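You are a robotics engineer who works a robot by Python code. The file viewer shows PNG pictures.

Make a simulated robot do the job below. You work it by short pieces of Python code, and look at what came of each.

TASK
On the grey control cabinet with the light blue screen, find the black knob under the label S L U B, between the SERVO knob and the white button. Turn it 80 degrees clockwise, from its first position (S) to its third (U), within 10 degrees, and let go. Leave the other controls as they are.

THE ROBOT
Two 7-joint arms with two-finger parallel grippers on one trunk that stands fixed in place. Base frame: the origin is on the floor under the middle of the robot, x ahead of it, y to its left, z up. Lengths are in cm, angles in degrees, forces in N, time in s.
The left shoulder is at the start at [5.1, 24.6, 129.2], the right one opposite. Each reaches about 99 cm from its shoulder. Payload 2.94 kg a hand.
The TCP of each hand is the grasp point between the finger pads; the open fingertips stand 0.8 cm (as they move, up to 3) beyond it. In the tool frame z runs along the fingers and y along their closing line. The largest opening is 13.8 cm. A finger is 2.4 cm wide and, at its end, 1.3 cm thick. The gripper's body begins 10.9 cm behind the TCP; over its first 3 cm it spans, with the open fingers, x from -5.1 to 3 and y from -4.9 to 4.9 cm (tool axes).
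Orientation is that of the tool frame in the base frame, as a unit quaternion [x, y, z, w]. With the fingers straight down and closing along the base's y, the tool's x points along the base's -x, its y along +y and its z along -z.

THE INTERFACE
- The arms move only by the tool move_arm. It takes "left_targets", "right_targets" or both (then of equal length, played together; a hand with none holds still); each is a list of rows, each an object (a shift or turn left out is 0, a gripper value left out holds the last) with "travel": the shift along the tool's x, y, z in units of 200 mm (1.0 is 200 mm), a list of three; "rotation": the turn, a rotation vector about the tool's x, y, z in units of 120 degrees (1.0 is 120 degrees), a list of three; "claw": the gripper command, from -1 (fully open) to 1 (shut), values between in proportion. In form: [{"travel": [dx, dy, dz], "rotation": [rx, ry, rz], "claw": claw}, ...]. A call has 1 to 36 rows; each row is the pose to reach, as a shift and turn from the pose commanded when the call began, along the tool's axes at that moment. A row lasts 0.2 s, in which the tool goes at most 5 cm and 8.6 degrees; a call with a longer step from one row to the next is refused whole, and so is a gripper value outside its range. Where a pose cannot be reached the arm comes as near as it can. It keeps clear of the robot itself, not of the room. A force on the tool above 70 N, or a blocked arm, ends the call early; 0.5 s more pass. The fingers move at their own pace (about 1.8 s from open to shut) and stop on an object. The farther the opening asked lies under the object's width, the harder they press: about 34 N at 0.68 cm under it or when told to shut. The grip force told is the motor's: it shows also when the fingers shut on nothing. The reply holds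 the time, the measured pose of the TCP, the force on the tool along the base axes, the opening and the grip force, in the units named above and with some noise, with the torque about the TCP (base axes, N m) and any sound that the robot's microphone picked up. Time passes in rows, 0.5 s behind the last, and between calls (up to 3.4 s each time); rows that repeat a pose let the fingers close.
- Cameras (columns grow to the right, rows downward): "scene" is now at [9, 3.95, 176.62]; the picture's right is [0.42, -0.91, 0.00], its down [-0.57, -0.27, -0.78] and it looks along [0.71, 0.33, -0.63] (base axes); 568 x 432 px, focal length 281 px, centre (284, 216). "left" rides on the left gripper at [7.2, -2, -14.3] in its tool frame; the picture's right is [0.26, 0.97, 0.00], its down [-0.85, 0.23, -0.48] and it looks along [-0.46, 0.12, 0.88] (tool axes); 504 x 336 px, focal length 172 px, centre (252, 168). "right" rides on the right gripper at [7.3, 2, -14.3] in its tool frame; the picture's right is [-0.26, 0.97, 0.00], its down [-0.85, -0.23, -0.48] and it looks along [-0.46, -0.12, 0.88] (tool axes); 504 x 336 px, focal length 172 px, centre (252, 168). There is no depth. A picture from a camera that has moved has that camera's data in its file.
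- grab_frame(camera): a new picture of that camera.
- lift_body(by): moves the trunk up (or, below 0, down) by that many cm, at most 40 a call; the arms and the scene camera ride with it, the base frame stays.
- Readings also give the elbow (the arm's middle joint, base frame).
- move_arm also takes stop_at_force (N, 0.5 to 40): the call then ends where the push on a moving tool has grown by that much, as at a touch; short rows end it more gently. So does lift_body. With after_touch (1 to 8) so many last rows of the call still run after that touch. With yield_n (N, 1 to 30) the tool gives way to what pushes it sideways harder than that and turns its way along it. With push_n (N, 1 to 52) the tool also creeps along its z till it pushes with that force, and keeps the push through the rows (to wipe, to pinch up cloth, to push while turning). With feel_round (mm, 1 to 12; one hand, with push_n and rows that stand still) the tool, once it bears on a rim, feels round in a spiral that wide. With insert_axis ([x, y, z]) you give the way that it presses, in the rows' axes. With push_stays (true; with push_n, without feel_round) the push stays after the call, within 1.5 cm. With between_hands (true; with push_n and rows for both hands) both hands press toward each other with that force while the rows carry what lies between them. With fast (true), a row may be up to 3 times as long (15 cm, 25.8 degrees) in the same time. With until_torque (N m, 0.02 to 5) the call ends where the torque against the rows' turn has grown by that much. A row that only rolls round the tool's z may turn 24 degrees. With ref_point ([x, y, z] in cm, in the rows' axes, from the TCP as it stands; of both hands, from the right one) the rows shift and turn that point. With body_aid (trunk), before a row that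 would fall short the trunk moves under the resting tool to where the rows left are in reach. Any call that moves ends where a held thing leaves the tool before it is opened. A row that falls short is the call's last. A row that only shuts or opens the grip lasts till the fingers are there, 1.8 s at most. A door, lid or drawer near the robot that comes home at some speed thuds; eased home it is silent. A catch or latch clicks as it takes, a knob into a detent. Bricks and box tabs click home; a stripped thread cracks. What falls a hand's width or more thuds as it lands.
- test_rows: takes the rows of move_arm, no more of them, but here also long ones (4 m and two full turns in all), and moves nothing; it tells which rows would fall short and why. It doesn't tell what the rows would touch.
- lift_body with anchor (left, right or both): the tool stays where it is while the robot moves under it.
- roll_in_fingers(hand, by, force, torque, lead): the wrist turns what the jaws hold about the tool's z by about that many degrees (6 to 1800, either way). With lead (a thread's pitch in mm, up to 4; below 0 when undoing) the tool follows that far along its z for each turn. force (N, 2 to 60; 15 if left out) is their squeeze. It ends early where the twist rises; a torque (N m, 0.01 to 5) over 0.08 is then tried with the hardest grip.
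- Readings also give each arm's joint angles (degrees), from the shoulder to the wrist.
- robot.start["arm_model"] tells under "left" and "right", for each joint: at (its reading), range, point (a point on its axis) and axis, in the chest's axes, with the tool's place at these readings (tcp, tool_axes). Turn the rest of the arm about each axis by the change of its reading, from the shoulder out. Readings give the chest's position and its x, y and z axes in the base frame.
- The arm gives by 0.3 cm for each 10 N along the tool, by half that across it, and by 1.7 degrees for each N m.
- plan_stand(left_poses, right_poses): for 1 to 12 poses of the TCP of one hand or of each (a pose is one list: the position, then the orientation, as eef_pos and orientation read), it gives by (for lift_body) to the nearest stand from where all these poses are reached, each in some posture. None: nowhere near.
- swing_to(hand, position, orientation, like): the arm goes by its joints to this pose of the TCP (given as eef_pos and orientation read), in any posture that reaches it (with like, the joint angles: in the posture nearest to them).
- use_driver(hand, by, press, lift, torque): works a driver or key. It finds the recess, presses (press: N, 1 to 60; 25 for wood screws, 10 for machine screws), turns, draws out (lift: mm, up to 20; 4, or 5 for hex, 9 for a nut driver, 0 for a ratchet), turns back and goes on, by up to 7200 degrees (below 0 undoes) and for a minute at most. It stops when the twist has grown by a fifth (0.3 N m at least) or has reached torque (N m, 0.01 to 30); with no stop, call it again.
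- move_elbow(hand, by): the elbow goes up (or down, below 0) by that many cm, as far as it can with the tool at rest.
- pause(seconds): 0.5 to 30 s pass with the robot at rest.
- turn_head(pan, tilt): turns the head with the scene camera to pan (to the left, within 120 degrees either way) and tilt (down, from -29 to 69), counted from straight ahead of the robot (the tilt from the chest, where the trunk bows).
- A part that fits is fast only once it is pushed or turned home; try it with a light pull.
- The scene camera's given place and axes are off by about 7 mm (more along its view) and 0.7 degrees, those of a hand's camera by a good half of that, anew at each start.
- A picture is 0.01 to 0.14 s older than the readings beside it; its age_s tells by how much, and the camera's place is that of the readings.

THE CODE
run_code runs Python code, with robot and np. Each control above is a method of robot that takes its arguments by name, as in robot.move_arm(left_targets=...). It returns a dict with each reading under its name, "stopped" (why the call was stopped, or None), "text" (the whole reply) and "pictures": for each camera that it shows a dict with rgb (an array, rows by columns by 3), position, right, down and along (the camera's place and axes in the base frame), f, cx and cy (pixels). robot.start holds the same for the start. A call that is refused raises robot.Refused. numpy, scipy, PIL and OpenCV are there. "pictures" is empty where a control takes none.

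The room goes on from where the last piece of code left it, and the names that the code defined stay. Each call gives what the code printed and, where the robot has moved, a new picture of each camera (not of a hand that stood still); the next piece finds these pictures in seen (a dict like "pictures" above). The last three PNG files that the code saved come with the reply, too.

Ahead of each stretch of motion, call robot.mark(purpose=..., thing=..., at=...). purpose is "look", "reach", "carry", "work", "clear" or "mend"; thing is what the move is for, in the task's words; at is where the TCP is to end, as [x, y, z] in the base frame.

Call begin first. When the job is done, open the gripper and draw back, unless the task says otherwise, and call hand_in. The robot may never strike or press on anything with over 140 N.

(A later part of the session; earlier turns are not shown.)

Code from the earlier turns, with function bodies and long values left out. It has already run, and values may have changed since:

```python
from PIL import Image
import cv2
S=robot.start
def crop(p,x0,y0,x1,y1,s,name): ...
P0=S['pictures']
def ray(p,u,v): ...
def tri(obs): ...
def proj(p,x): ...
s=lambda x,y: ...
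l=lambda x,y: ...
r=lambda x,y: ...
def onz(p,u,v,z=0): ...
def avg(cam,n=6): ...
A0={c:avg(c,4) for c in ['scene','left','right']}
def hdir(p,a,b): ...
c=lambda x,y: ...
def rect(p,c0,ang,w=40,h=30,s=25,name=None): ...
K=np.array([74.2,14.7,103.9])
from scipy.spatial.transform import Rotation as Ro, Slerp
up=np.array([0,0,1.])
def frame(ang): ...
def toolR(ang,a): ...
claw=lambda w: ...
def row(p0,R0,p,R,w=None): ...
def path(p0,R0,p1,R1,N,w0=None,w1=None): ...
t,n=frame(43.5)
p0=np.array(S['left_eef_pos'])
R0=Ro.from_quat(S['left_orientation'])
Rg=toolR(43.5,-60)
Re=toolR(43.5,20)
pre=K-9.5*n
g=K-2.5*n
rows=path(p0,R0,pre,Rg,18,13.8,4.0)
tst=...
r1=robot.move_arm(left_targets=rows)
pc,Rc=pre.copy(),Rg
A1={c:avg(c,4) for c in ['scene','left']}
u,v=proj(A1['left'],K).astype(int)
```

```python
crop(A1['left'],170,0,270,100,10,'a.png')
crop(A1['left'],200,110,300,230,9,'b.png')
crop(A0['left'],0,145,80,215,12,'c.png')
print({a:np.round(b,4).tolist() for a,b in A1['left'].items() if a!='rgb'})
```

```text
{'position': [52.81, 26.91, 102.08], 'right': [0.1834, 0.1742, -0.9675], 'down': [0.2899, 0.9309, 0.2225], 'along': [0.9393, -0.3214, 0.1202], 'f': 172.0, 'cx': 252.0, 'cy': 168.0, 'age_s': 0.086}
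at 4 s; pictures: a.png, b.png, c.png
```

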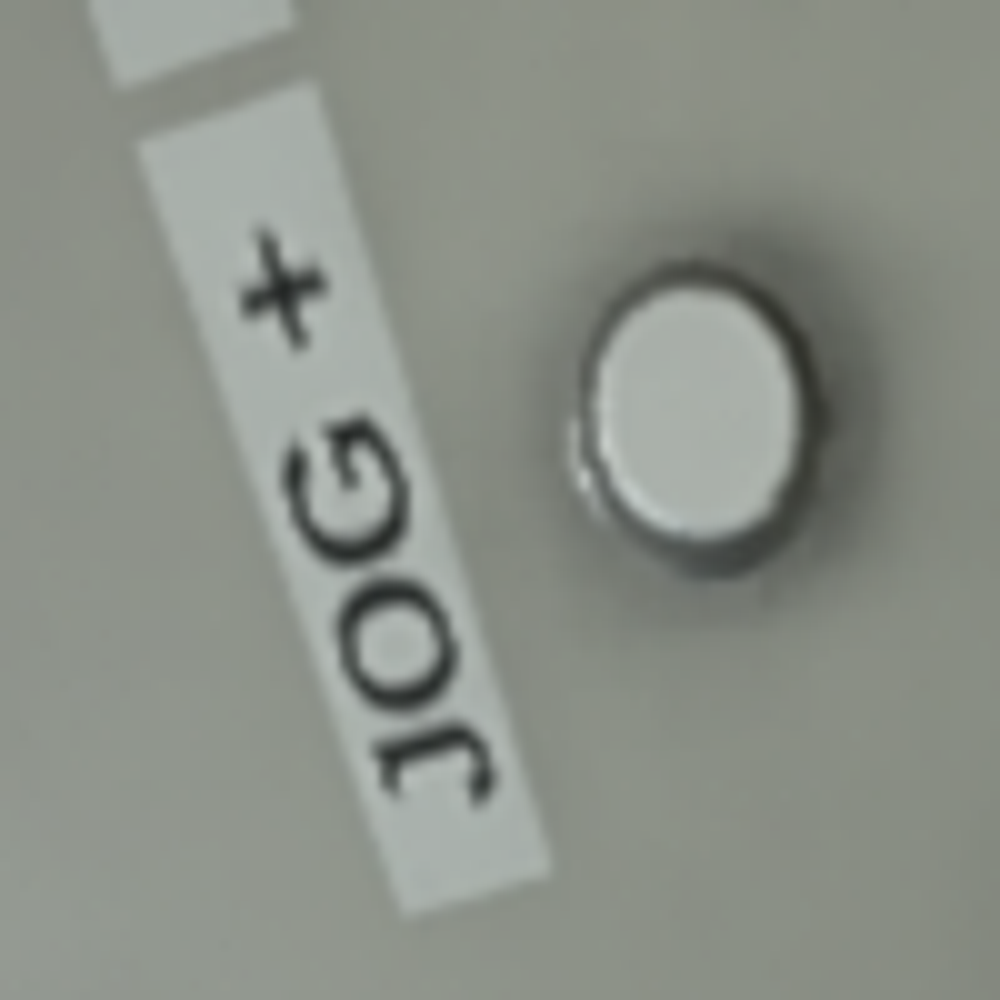

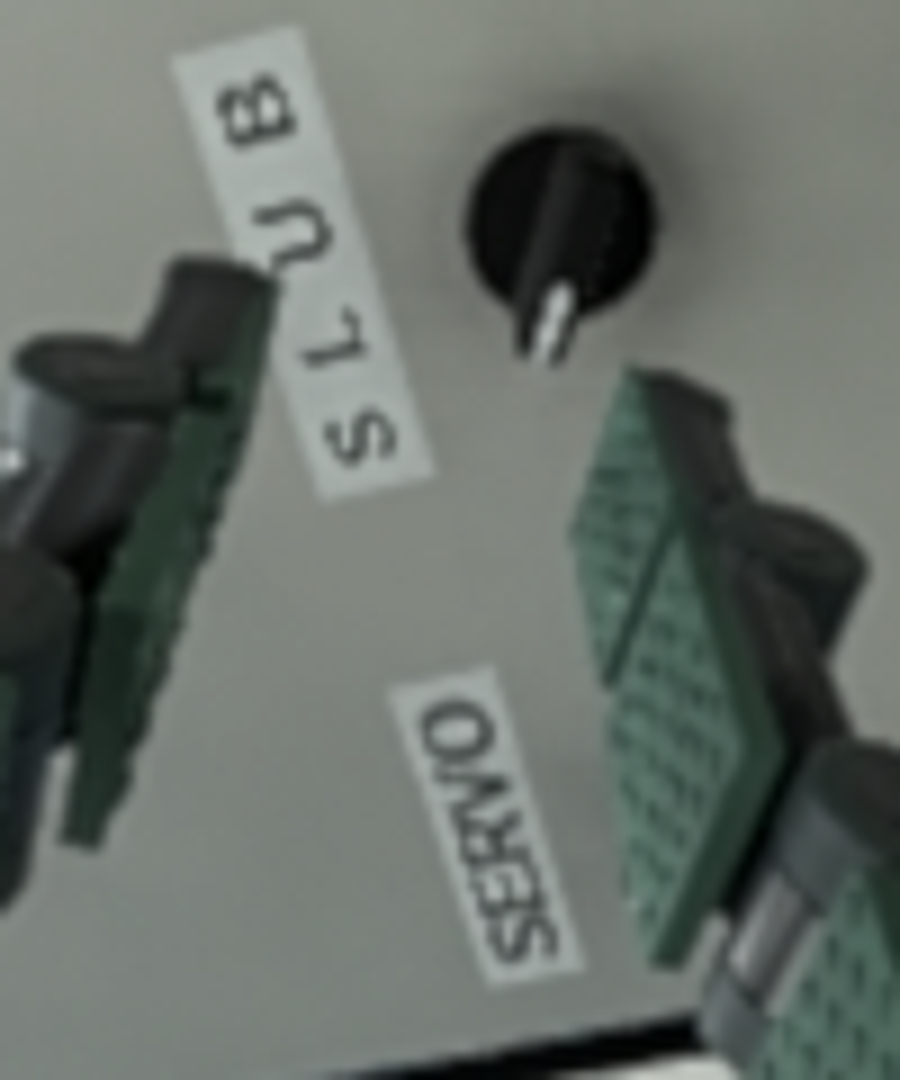

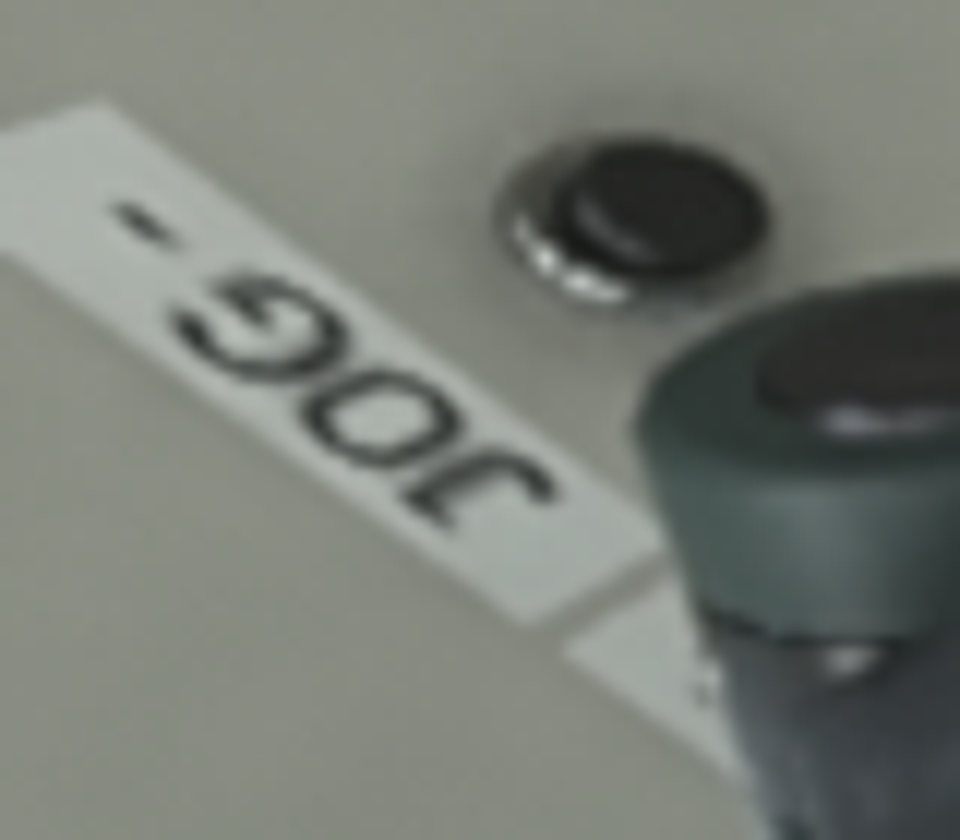

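```python
from scipy.optimize import least_squares
L0,L1,SC,RC=A0['left'],A1['left'],A1['scene'],A0['right']
a1=lambda x,y:('L1',170+x/10,y/10); b1=lambda x,y:('L1',200+x/9,110+y/9); f1=lambda x,y:('L1',x/2,y/2)
c0=lambda x,y:('L0',x/12,145+y/12); b0=lambda x,y:('L0',115+x/12,205+y/12); f0=lambda x,y:('L0',x/2,y/2); l0=lambda x,y:('L0',x/5,130+y/5)
s1=lambda x,y:('SC',305+x/14,220+y/14); s4=lambda x,y:('SC',320+x/4,y/4); s7=lambda x,y:('SC',290+x/7,200+y/7); s10=lambda x,y:('SC',270+x/10,220+y/10)
r7=lambda x,y:('RC',260+x/7,150+y/7)
views={'L0':(L0,'l'),'L1':(L1,'l'),'SC':(SC,'s'),'RC':(RC,'r')}
tools={'0':(p0,R0),'1':(np.array(r1['left_eef_pos']),Ro.from_quat(r1['left_orientation']))}
init=dict(ox=75,oy=14,oz=103,ang=43.5,zb=3,zt=5,sl=-4,sr=4,vr=-8,vl=-16,jl=7,jr=15,ml=16,mr=24,ya=-12,yz=-12,rd=3,wa=12,wd=1,ba=12,bz=-12,
  cl=-10,cr=12,cb=16,ct=32,cd=1,H=3,pa=-60,pr=1.5,pr0=0.3,bh=0.5,fw=1.15,t0=0.8,t1=2.8)
for cm in 'lsr':
    for i in range(6):init[cm+str(i)]=0.
def corr(p,q,cm):
    M=np.stack([p['right'],p['down'],p['along']],1);d=np.array([q[cm+str(i)] for i in range(6)])
    M2=M@Ro.from_rotvec(d[3:],degrees=True).as_matrix();o=dict(p);o['position']=np.array(p['position'])+M@d[:3];o['right'],o['down'],o['along']=M2.T;return o
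def W(q,a,z,d=0):
    t,n=frame(q['ang']);g=lambda v:q[v] if isinstance(v,str) else v
    return np.array([q['ox'],q['oy'],q['oz']])-g(a)*t+g(z)*up-g(d)*n
pl=lambda a,z,d=0:(lambda q:W(q,a,z,d))
kn=lambda rr,an='pa':(lambda q:W(q,q[rr]*np.sin(np.radians(q[an])),q[rr]*np.cos(np.radians(q[an])),'H'))
fg=lambda k,sx,y,tz:(lambda q:tools[k][0]+tools[k][1].apply([sx*q['fw'],y,q[tz]]))
OBS=[(pl('sl','zb'),[b1(437,476),b0(287,572),s1(393,422)]),(pl('sl','zt'),[b1(323,504),b0(222,677),s1(412,370)]),(pl('sr','zb'),[b1(300,24),s1(557,670)]),(pl('sr','zt'),[b1(169,58),s1(578,620)]),
(pl('vr','zb'),[b1(492,663),b0(450,698),s1(318,308)]),(pl('vr','zt'),[b1(387,688),b0(390,790)]),(pl('vl','zb'),[b1(585,969)]),(pl('vl','zt'),[b1(490,989)]),
(pl('jl','zb'),[a1(554,871)]),(pl('jl','zt'),[a1(405,920),s1(652,730),r7(577,500)]),(pl('jr','zb'),[a1(314,77)]),(pl('jr','zt'),[a1(135,144),c0(560,654)]),
(pl('ml','zb'),[a1(298,25),c0(667,546)]),(pl('ml','zt'),[a1(118,93),c0(530,629)]),(pl('mr','zb'),[c0(100,97),s7(643,868),r7(165,250)]),
(pl('ya','yz',0.2),[f1(697,367),b0(840,232),s1(199,620),r7(708,388)]),(pl('ya','yz','rd'),[f1(714.5,387.5),b0(927,192),s1(100,650),r7(760,352)]),
(pl('wa',0,'wd'),[a1(697,413),s7(437,657),r7(450,333)]),
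(pl('cl','cb','cd'),[f1(315,373),s4(69,857)]),(pl('cr','cb','cd'),[f1(140,94),s4(218,1044)]),(pl('cl','ct','cd'),[f1(127,416),s4(108,624)]),(pl('cr','ct','cd'),[s4(296,793)]),
(pl(0,0,'bh'),[b1(562,222),b0(228,312)]),(kn('pr'),[b1(540,364),b0(353,346)]),(kn('pr0'),[b1(564,285),b0(329,277)]),
(fg('1',1,2,'t1'),[b1(628,366)]),(fg('1',-1,2,'t1'),[b1(568,537)]),(fg('1',1,-2,'t1'),[b1(277,278)]),
(fg('0',1,-6.9,'t0'),[l0(868,27)]),(fg('0',-1,-6.9,'t0'),[l0(866,143)]),(fg('0',1,6.9,'t0'),[f0(641,344)]),(fg('0',-1,6.9,'t0'),[f0(620,381)])]
def fit():
    keys=list(init)
    def res(x):
        q=dict(zip(keys,x));V={k:corr(p,q,cm) for k,(p,cm) in views.items()};o=[]
        for f,ob in OBS:
            X=f(q)
            for k,u,v in ob:o+=list((proj(V[k],X)-[u,v])/(0.4 if k[0]=='L' else 0.7))
        for cm,sp,sa in [('l',.3,.35),('r',.3,.35),('s',.6,.6)]:
            o+=[q[cm+str(i)]/(sp if i<3 else sa) for i in range(6)]
        o+=[(q['t0']-.8)/.15,(q['fw']-1.15)/.1,(q['bh']-.5)/.3,q['ba']-12,q['bz']+12]
        return np.array(o)
    so=least_squares(res,[init[k] for k in keys]);sd=np.sqrt(np.diag(np.linalg.pinv(so.jac.T@so.jac)))
    print('rms',np.sqrt(np.mean(so.fun**2)),'max',np.abs(so.fun).max());print({k:(round(float(a),2),round(float(b),2)) for k,a,b in zip(keys,so.x,sd)})
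    return dict(zip(keys,so.x))
q=fit()
top=W(q,0,0,'H');print('top',top,'in tool',tools['1'][1].inv().apply(top-tools['1'][0]))
im=rect(corr(L1,q,'l'),top,q['ang'],8,8,100);im=(255*(im/255.)**0.55).astype(np.uint8)
cv2.drawMarker(im,(400,400),(255,0,0),cv2.MARKER_CROSS,30,1);Image.fromarray(im).save('a.png')
im=rect(corr(L0,q,'l'),top,q['ang'],8,8,100);im=(255*(im/255.)**0.55).astype(np.uint8)
cv2.drawMarker(im,(400,400),(255,0,0),cv2.MARKER_CROSS,30,1);Image.fromarray(im).save('b.png')
rect(corr(L1,q,'l'),W(q,0,0),q['ang'],name='c.png');
```

```text
rms 0.8459707171062688 max 3.7443349702992634
{'ox': (76.93, 0.1), 'oy': (13.22, 0.07), 'oz': (102.02, 0.04), 'ang': (43.56, 0.16), 'zb': (3.37, 0.04), 'zt': (5.57, 0.04), 'sl': (-4.19, 0.08), 'sr': (4.31, 0.08), 'vr': (-8.56, 0.09), 'vl': (-16.98, 0.14), 'jl': (7.78, 0.08), 'jr': (16.28, 0.08), 'ml': (16.75, 0.08), 'mr': (25.34, 0.1), 'ya': (-12.6, 0.12), 'yz': (-12.76, 0.09), 'rd': (3.2, 0.09), 'wa': (12.03, 0.09), 'wd': (0.99, 0.16), 'ba': (12.0, 1.0), 'bz': (-12.0, 1.0), 'cl': (-4.14, 0.1), 'cr': (16.76, 0.09), 'cb': (19.99, 0.11), 'ct': (39.91, 0.22), 'cd': (0.8, 0.13), 'H': (2.61, 0.1), 'pa': (-59.72, 2.43), 'pr': (1.65, 0.08), 'pr0': (0.24, 0.08), 'bh': (0.02, 0.13), 'fw': (1.17, 0.02), 't0': (0.6, 0.08), 't1': (3.78, 0.1), 'l0': (0.59, 0.06), 'l1': (-0.52, 0.06), 'l2': (0.38, 0.07), 'l3': (0.16, 0.11), 'l4': (-0.22, 0.16), 'l5': (0.07, 0.08), 's0': (0.59, 0.37), 's1': (0.2, 0.42), 's2': (-0.18, 0.43), 's3': (0.15, 0.21), 's4': (0.69, 0.23), 's5': (-0.11, 0.3), 'r0': (-0.43, 0.2), 'r1': (-0.03, 0.2), 'r2': (-0.08, 0.27), 'r3': (0.1, 0.26), 'r4': (-0.5, 0.21), 'r5': (-0.12, 0.28)}
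top [ 75.12744118  15.11387254 102.016182  ] in tool [0.25498515 2.06825135 9.89879264]
at 4 s; pictures: a.png, b.png, c.png
```

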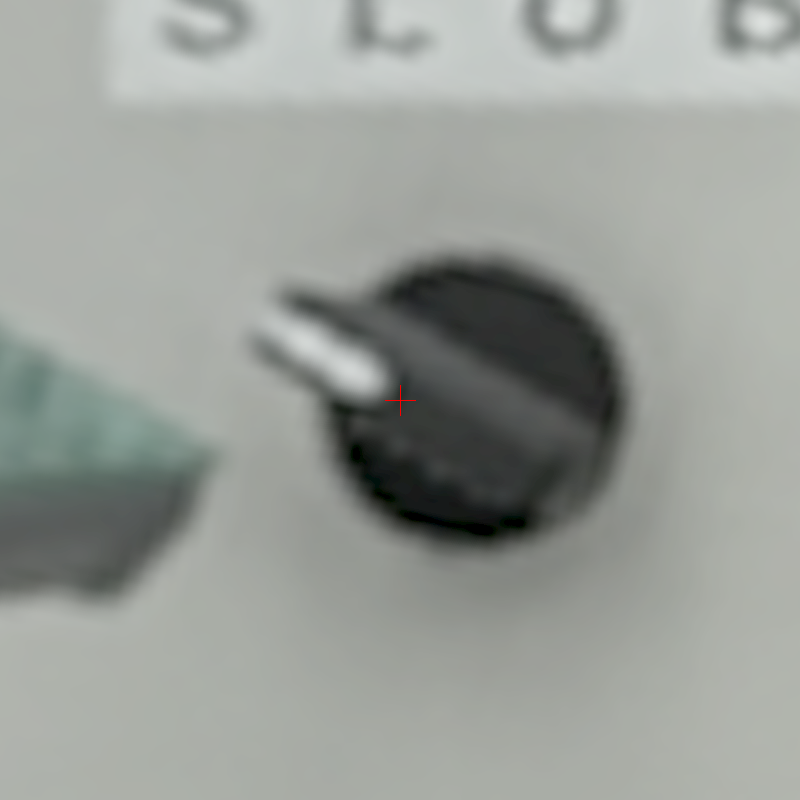

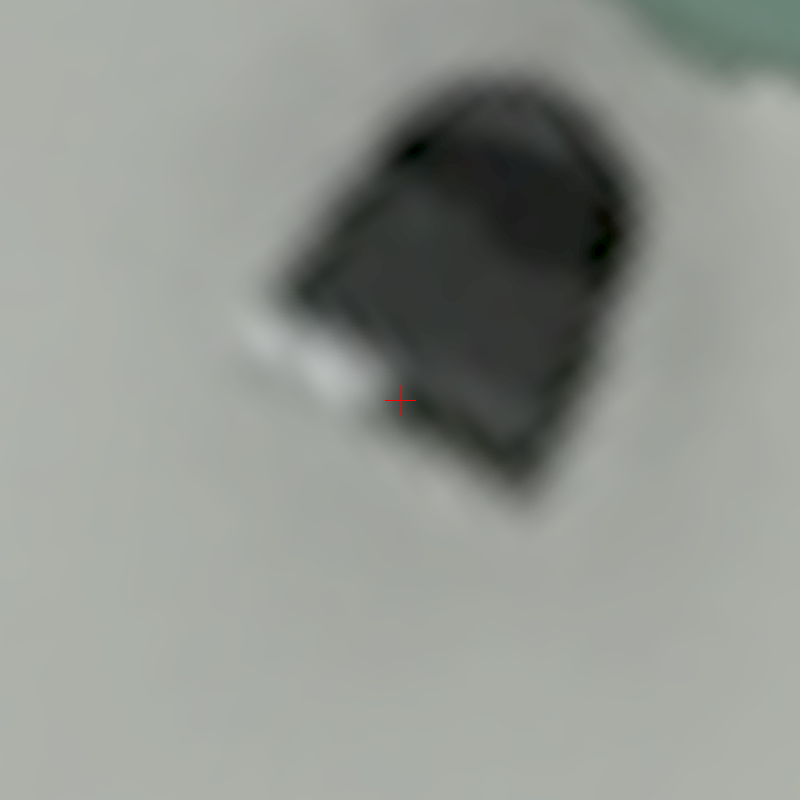

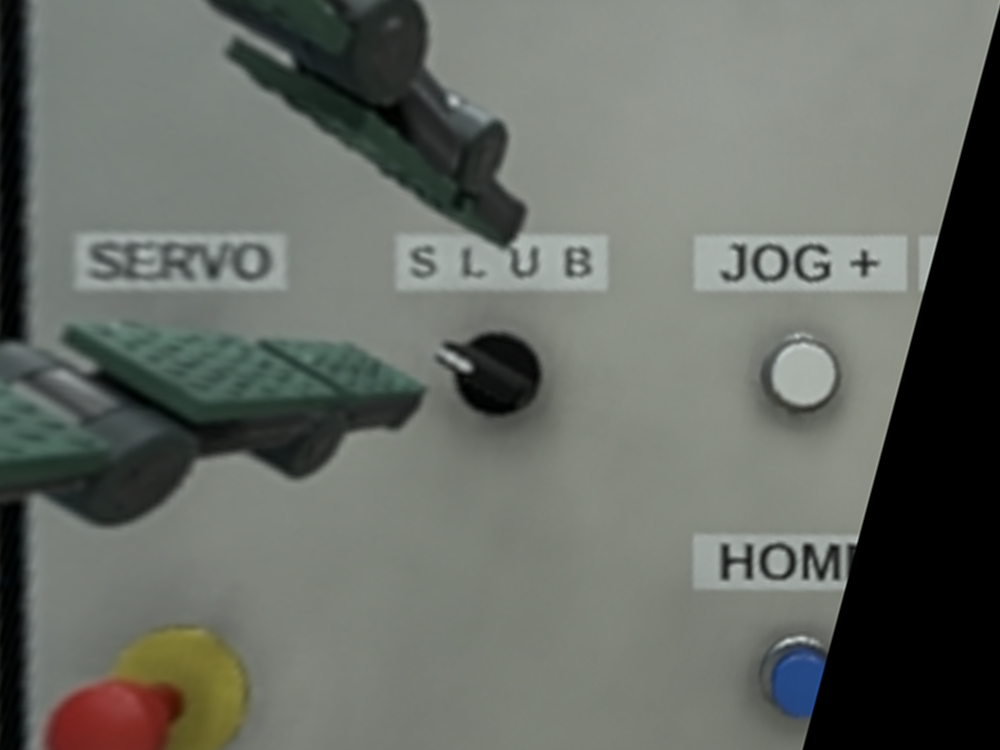

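```python
def overlay(p,pts,box,s,name):
    x0,y0,x1,y1=box
    im=np.array(Image.fromarray(p['rgb']).crop(box).resize(((x1-x0)*s,(y1-y0)*s),Image.BICUBIC))
    for X,col in pts:
        u,v=(proj(p,X)-[x0,y0])*s;cv2.drawMarker(im,(int(round(u)),int(round(v))),col,cv2.MARKER_CROSS,12,1)
    Image.fromarray(im).save(name)
T=lambda k,v:tools[k][0]+tools[k][1].apply(v)
OB_all=OBS;OBS=OB_all[:-7];qn=fit();OBS=OB_all
print('no fingers: top in tool',tools['1'][1].inv().apply(W(qn,0,0,'H')-tools['1'][0]))
pts=[(T('1',[sx*1.2,-3.3,z]),col) for sx in(1,-1) for z,col in[(0,(255,255,0)),(3,(255,0,0)),(3.8,(0,255,255))]]+[(T('1',[x,-4.9,-10.9]),(255,0,255)) for x in(-3,0,3)]
overlay(corr(SC,q,'s'),pts,(250,250,345,305),12,'a.png')
pts=[(T('1',[sx*1.2,y,z]),col) for sx in(1,-1) for y in(-3.3,-2,2,3.3) for z,col in[(3,(255,0,0))]]
overlay(corr(L1,qn,'l'),pts,(195,120,305,220),10,'b.png')
pts=[(T('0',[sx*1.2,y,0.8]),(255,0,0)) for sx in(1,-1) for y in(-8.2,-6.9,6.9,8.2)]
overlay(corr(L0,qn,'l'),pts,(130,120,360,220),6,'c.png')
```

```text
code8:44: RuntimeWarning: invalid value encountered in sqrt
  so=least_squares(res,[init[k] for k in keys]);sd=np.sqrt(np.diag(np.linalg.pinv(so.jac.T@so.jac)))
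rms 0.5644473587726309 max 1.9111086724379334
{'ox': (76.87, 0.23), 'oy': (13.46, 0.16), 'oz': (102.2, 0.12), 'ang': (43.41, 0.17), 'zb': (3.35, 0.04), 'zt': (5.53, 0.04), 'sl': (-4.17, 0.08), 'sr': (4.27, 0.08), 'vr': (-8.52, 0.09), 'vl': (-16.98, 0.15), 'jl': (7.73, 0.08), 'jr': (16.16, 0.1), 'ml': (16.63, 0.1), 'mr': (25.14, 0.12), 'ya': (-12.64, 0.13), 'yz': (-12.8, 0.1), 'rd': (3.18, 0.09), 'wa': (11.96, 0.09), 'wd': (0.97, 0.16), 'ba': (12.0, 1.0), 'bz': (-12.0, 1.0), 'cl': (-4.2, 0.1), 'cr': (16.62, 0.11), 'cb': (19.89, 0.12), 'ct': (39.59, 0.24), 'cd': (0.67, 0.14), 'H': (2.59, 0.1), 'pa': (-59.9, 2.46), 'pr': (1.64, 0.08), 'pr0': (0.23, 0.08), 'bh': (0.03, 0.13), 'fw': (1.15, 0.1), 't0': (0.8, 0.15), 't1': (-1118.73, nan), 'l0': (0.28, 0.16), 'l1': (-0.27, 0.19), 'l2': (0.4, 0.15), 'l3': (0.18, 0.13), 'l4': (0.17, 0.19), 'l5': (0.11, 0.11), 's0': (0.53, 0.37), 's1': (0.11, 0.43), 's2': (0.27, 0.45), 's3': (0.18, 0.21), 's4': (0.65, 0.23), 's5': (-0.0, 0.31), 'r0': (-0.14, 0.23), 'r1': (-0.0, 0.21), 'r2': (-0.06, 0.27), 'r3': (0.1, 0.26), 'r4': (-0.43, 0.21), 'r5': (-0.12, 0.28)}
no fingers: top in tool [0.04722154 1.97368159 9.70764177]
at 4 s; pictures: a.png, b.png, c.png
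```

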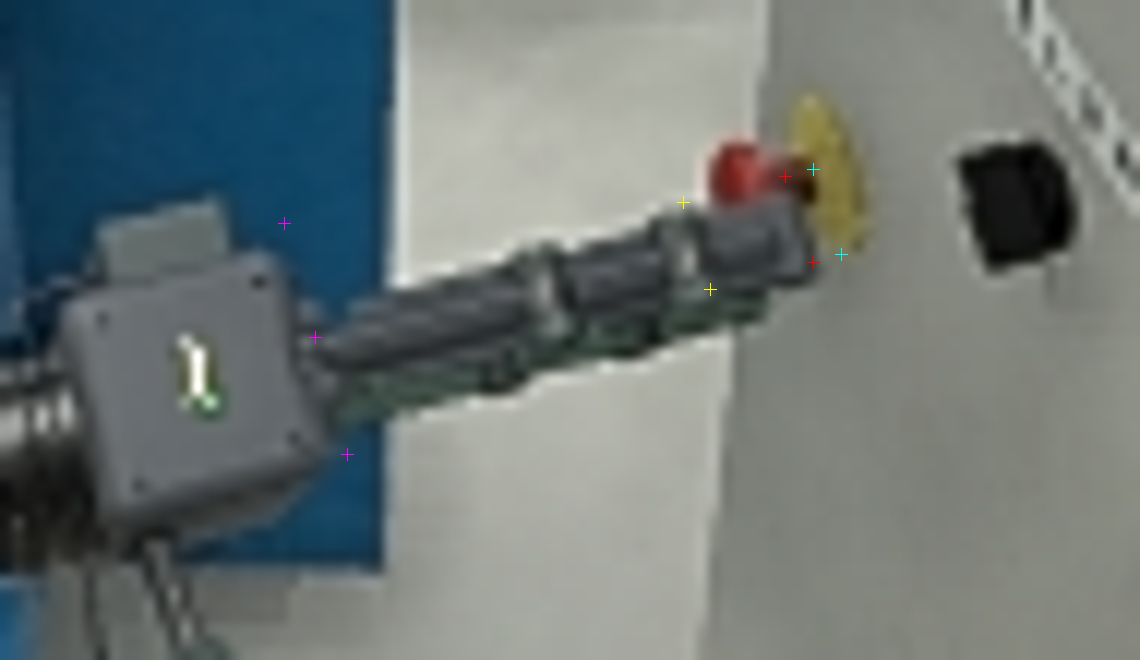

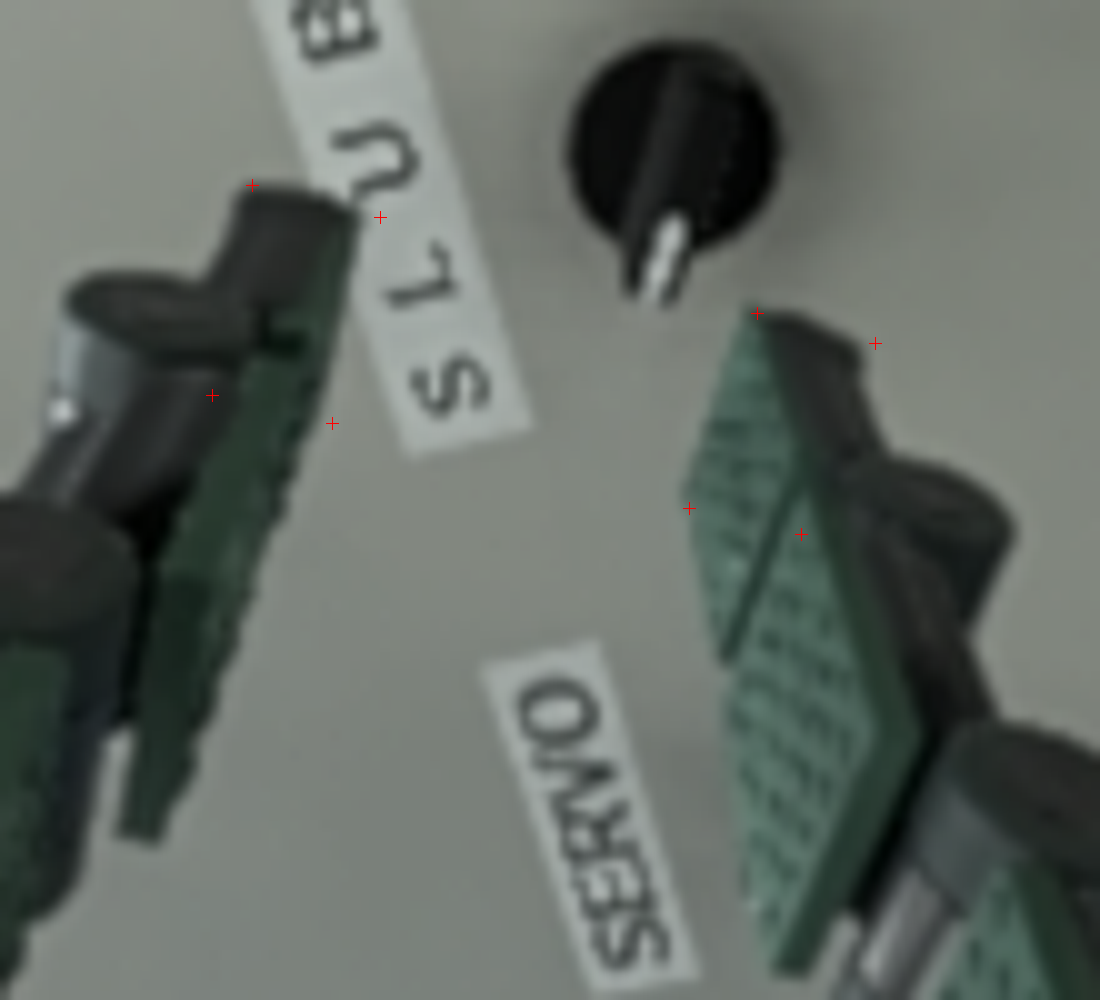

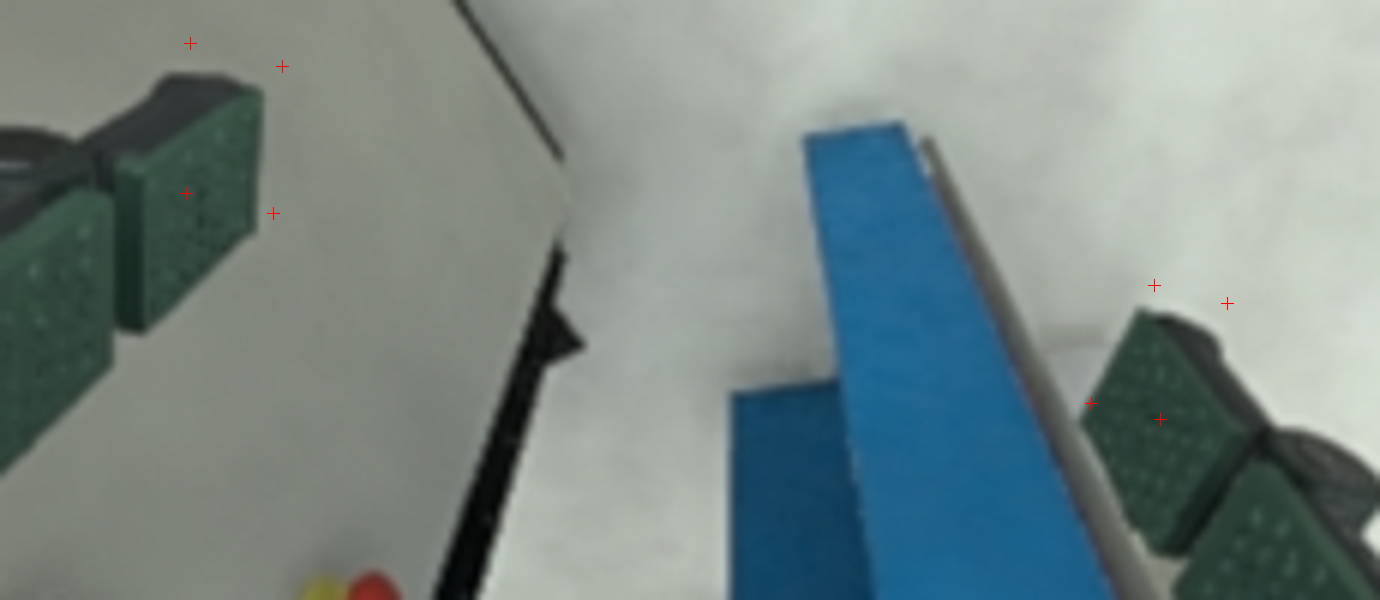

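```python
def fit(show=True):
    keys=list(init)
    def res(x):
        q=dict(zip(keys,x));V={k:corr(p,q,cm) for k,(p,cm) in views.items()};o=[]
        for f,ob in OBS:
            X=f(q)
            for k,u,v in ob:o+=list((proj(V[k],X)-[u,v])/(0.4 if k[0]=='L' else 0.7))
        for cm,sp,sa in [('l',.3,.35),('r',.3,.35),('s',.6,.6)]:
            o+=[q[cm+str(i)]/(sp if i<3 else sa) for i in range(6)]
        o+=[(q['t0']-.8)/1.,(q['t1']-2.85)/.12,(q['fw']-1.15)/.1,(q['bh']-.5)/.3,q['ba']-12,q['bz']+12]
        return np.array(o)
    so=least_squares(res,[init[k] for k in keys]);sd=np.sqrt(np.diag(np.linalg.pinv(so.jac.T@so.jac)))
    print('rms',np.sqrt(np.mean(so.fun**2)),'max',np.abs(so.fun).max());print({k:(round(float(a),2),round(float(b),2)) for k,a,b in zip(keys,so.x,sd) if k[0] in 'oaHptl'})
    return dict(zip(keys,so.x))
q=fit()
top=W(q,0,0,'H');print('top',top,'in tool',tools['1'][1].inv().apply(top-tools['1'][0]))
t,n=frame(q['ang'])
g=W(q,0,0,1.2+3.0);Rg=toolR(q['ang'],-60)
print(g)
N=10;rows=[]
d=g-pc;dn=(d@n)*n;dl=d-dn
for i in range(1,N+1):
    u=0.5-0.5*np.cos(np.pi*i/N);ul=0.5-0.5*np.cos(np.pi*min(1,i/6))
    rows.append(row(pc,Rc,pc+dn*u+dl*ul,Rg,4.0-1.0*u))
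print(robot.test_rows(left_targets=rows+[row(pc,Rc,g,toolR(q['ang'],a)) for a in range(-52,29,8)])['text'])
```

```text
rms 0.9362799103488925 max 3.7641468257623454
{'ox': (76.93, 0.1), 'oy': (13.36, 0.07), 'oz': (101.96, 0.05), 'ang': (43.35, 0.16), 'H': (2.59, 0.1), 'pa': (-59.49, 2.44), 'pr': (1.67, 0.08), 'pr0': (0.25, 0.08), 't0': (0.27, 0.08), 't1': (3.3, 0.08), 'l0': (0.43, 0.06), 'l1': (-0.32, 0.06), 'l2': (0.16, 0.07), 'l3': (0.28, 0.12), 'l4': (0.25, 0.16), 'l5': (0.28, 0.08)}
top [ 75.14987666  15.23867623 101.96173708] in tool [0.19346326 2.16632492 9.82369141]
[ 74.04327507  16.41081073 101.96173708]
every row is in reach
at 4 s; pictures: scene
```

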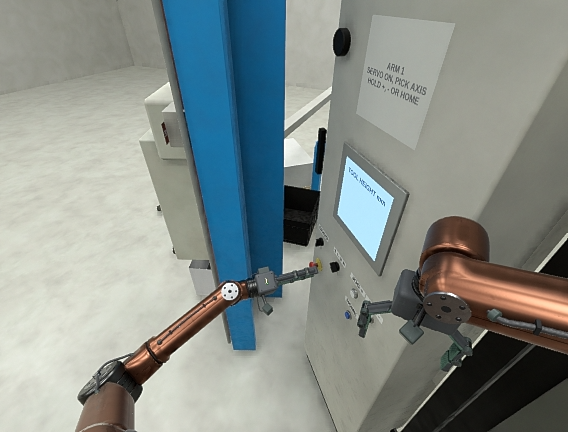

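```python
pm=tools['1'][0];print(np.array(L1['position'])-tools['1'][1].apply([7.2,-2,-14.3]),pm)
g=g+np.array([0,0,0.05])
d=g-pm;dn=(d@n)*n;dl=d-dn;rows=[]
for i in range(1,N+1):
    u=0.5-0.5*np.cos(np.pi*i/N);ul=0.5-0.5*np.cos(np.pi*min(1,i/6))
    rows.append(row(pm,Rc,pm+dn*u+dl*ul,Rg,4.0-1.0*u))
robot.mark(purpose='reach',thing='black knob under the label S L U B',at=g.round(1).tolist())
r2=robot.move_arm(left_targets=rows,stop_at_force=6)
def show(r):print('\n'.join(x for x in r['text'].split('\n') if not x.startswith(('right','chest','head','trunk'))),r['stopped'])
show(r2)
tools['2']=(np.array(r2['left_eef_pos']),Ro.from_quat(r2['left_orientation']))
A2={c:avg(c,4) for c in ['scene','left']};L2=A2['left']
overlay(corr(L2,q,'l'),[(W(q,0,0,'H'),(255,0,0)),(W(q,0,0,0),(0,255,0)),(kn('pr')(q),(255,0,0))],(170,80,300,210),8,'a.png')
crop(A2['scene'],295,235,365,295,14,'b.png')
```

```text
[ 67.90442334  21.516353   103.92308333] [ 67.73  21.74 103.94]
clock: 8.3
left_eef_pos: [74.13, 16.28, 101.9]
left_orientation: [-0.084, 0.702, -0.567, 0.422]
left_contact_force: [-0.3, 0.0, 0.3]
left_ft_torque: [0.0, -0.01, -0.03]
left_opening: 3.04
left_finger_force: 0.0
left_joint angles: [26.8, 37.2, -19.1, 92.4, 104.7, -24.8, 1.7]
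left_elbow: [22.14, 45.13, 102.2]
left joints allow a turn about the tool's z of: [170.0, -210.0] None
at 8 s; pictures: scene, left, a.png, b.png
```

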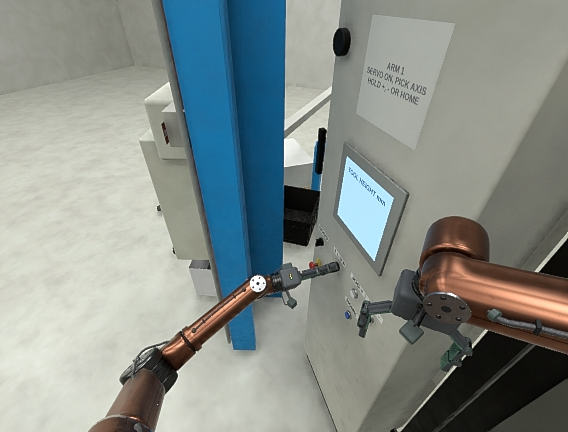

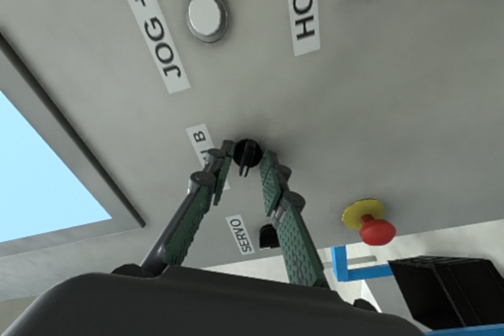

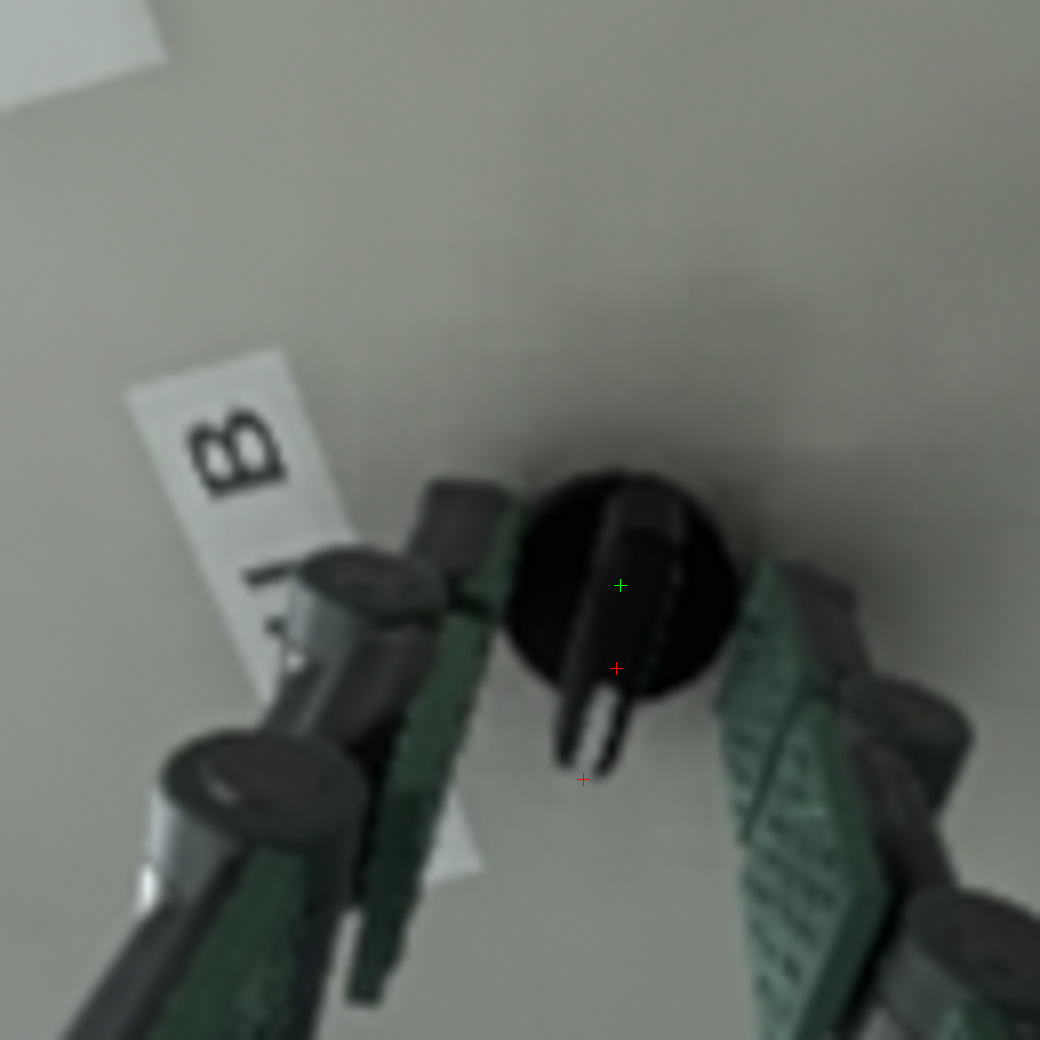

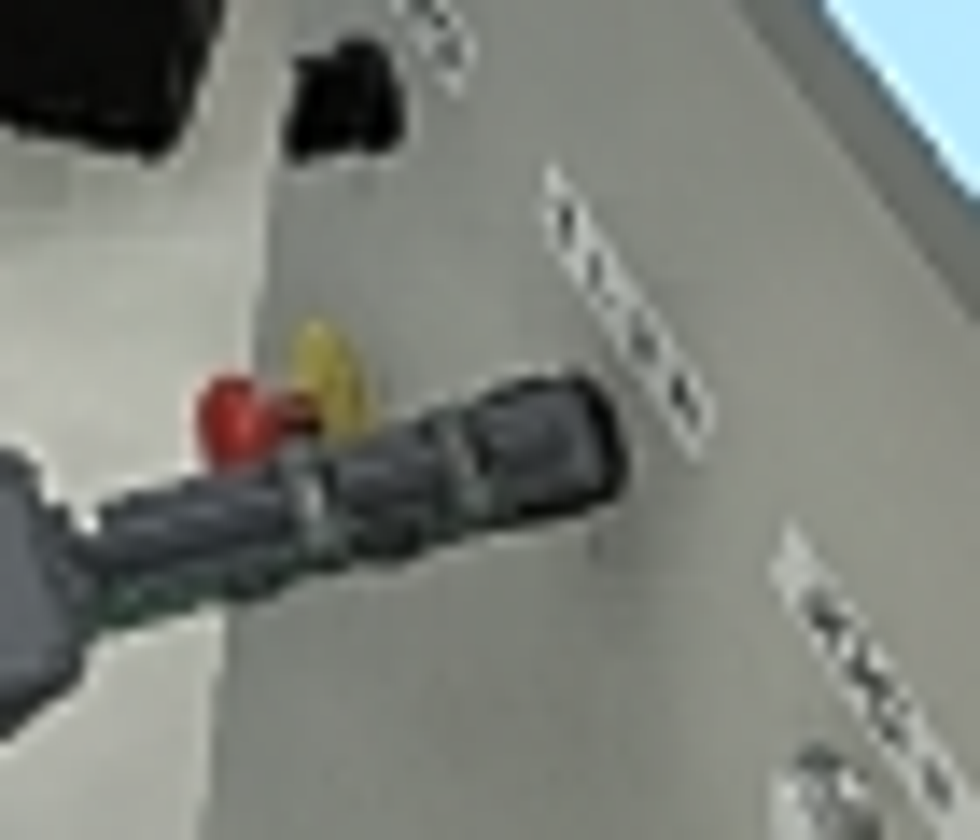

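```python
robot.mark(purpose='reach',thing='black knob under the label S L U B',at=tools['2'][0].round(1).tolist())
r3=robot.move_arm(left_targets=[{'claw':1}])
show(r3)
L3=avg('left',3);crop(L3,170,80,300,210,8,'a.png')
```

```text
clock: 9.3
left_eef_pos: [74.09, 16.13, 102.05]
left_orientation: [-0.084, 0.702, -0.568, 0.422]
left_contact_force: [-0.8, -1.3, 0.3]
left_mean force: [-0.52, -0.33, -0.01]
left_ft_torque: [0.05, -0.06, 0.04]
left_opening: 0.95
left_finger_force: 33.1
left_joint angles: [26.7, 37.2, -19.1, 92.5, 104.6, -24.7, 1.7]
left_elbow: [22.14, 45.13, 102.2]
left joints allow a turn about the tool's z of: [170.0, -210.0] None
at 9 s; pictures: scene, left, a.png
```

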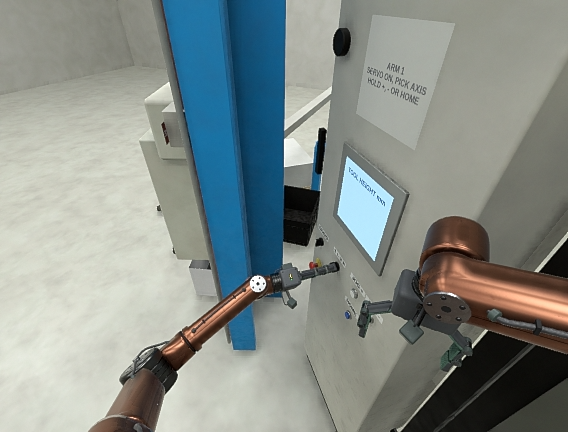

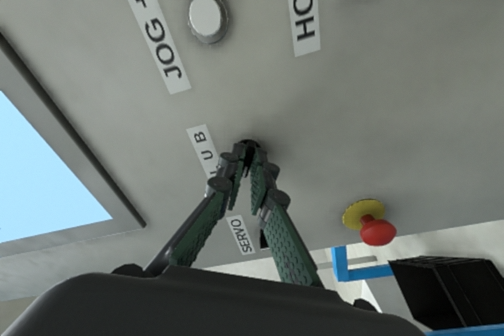

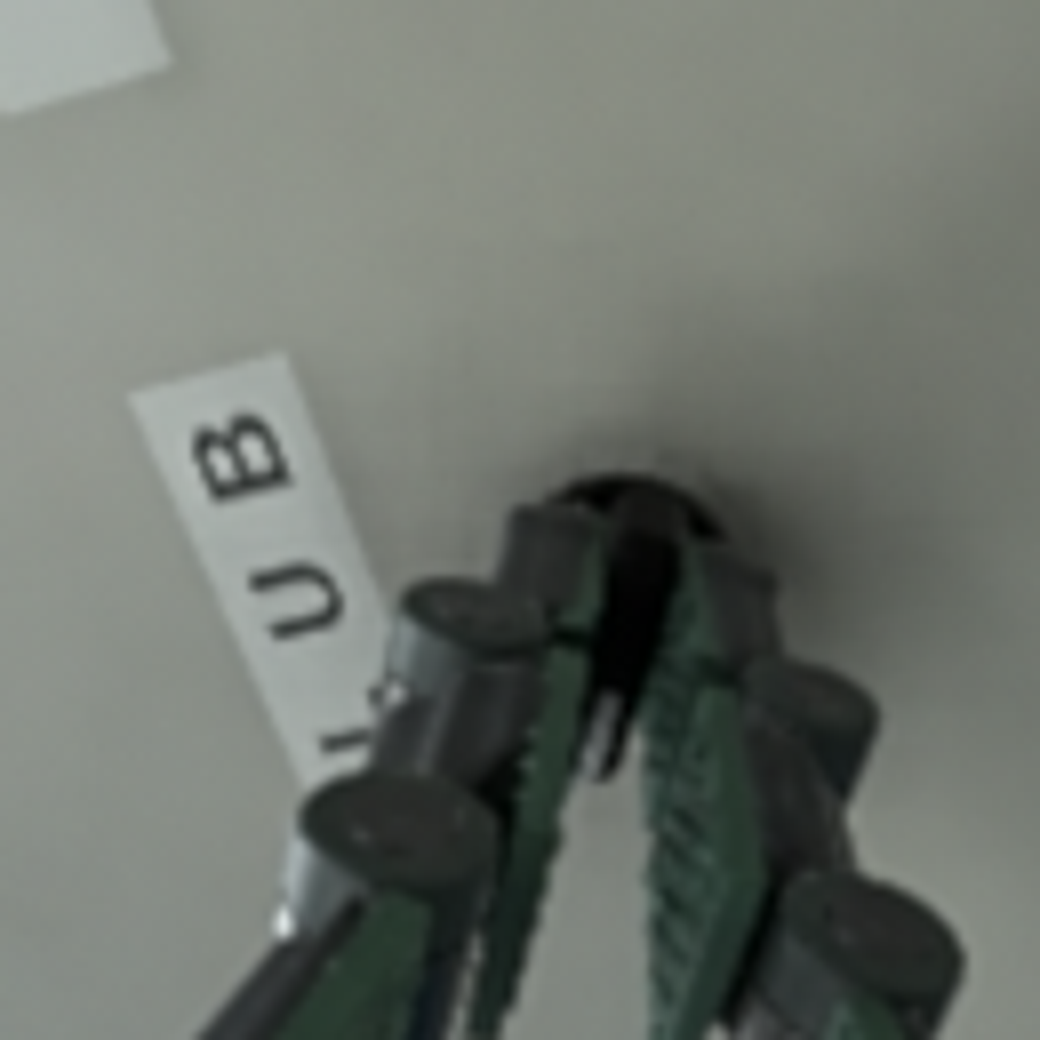

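```python
robot.mark(purpose='work',thing='black knob under the label S L U B',at=tools['2'][0].round(1).tolist())
N=14
rows=[{'rotation':[0,0,80/120*(0.5-0.5*np.cos(np.pi*i/N))]} for i in range(1,N+1)]
r4=robot.move_arm(left_targets=rows,until_torque=1.0)
show(r4)
R4=Ro.from_quat(r4['left_orientation']);print((tools['2'][1].inv()*R4).as_rotvec(degrees=True))
L4=avg('left',4);crop(L4,170,80,300,210,8,'a.png')
rect(corr(L4,q,'l'),W(q,0,0,'H'),q['ang'],24,18,40,name='b.png')
crop(avg('scene',3),310,140,420,330,5,'c.png')
```

```text
clock: 12.5
left_eef_pos: [74.12, 16.33, 101.92]
left_orientation: [0.387, 0.591, -0.161, 0.689]
left_contact_force: [3.8, 1.8, 0.0]
left_ft_torque: [0.07, 0.08, 0.03]
left_opening: 0.89
left_finger_force: 34.0
left_joint angles: [24.7, 31.1, -12.3, 92.7, 95.8, -31.0, -75.8]
left_elbow: [21.36, 42.03, 99.7]
left joints allow a turn about the tool's z of: [90.0, -290.0]
heard: click, click None
[-0.11024674 -0.16480953 80.22960513]
at 12 s; pictures: scene, left, a.png, b.png, c.png
```

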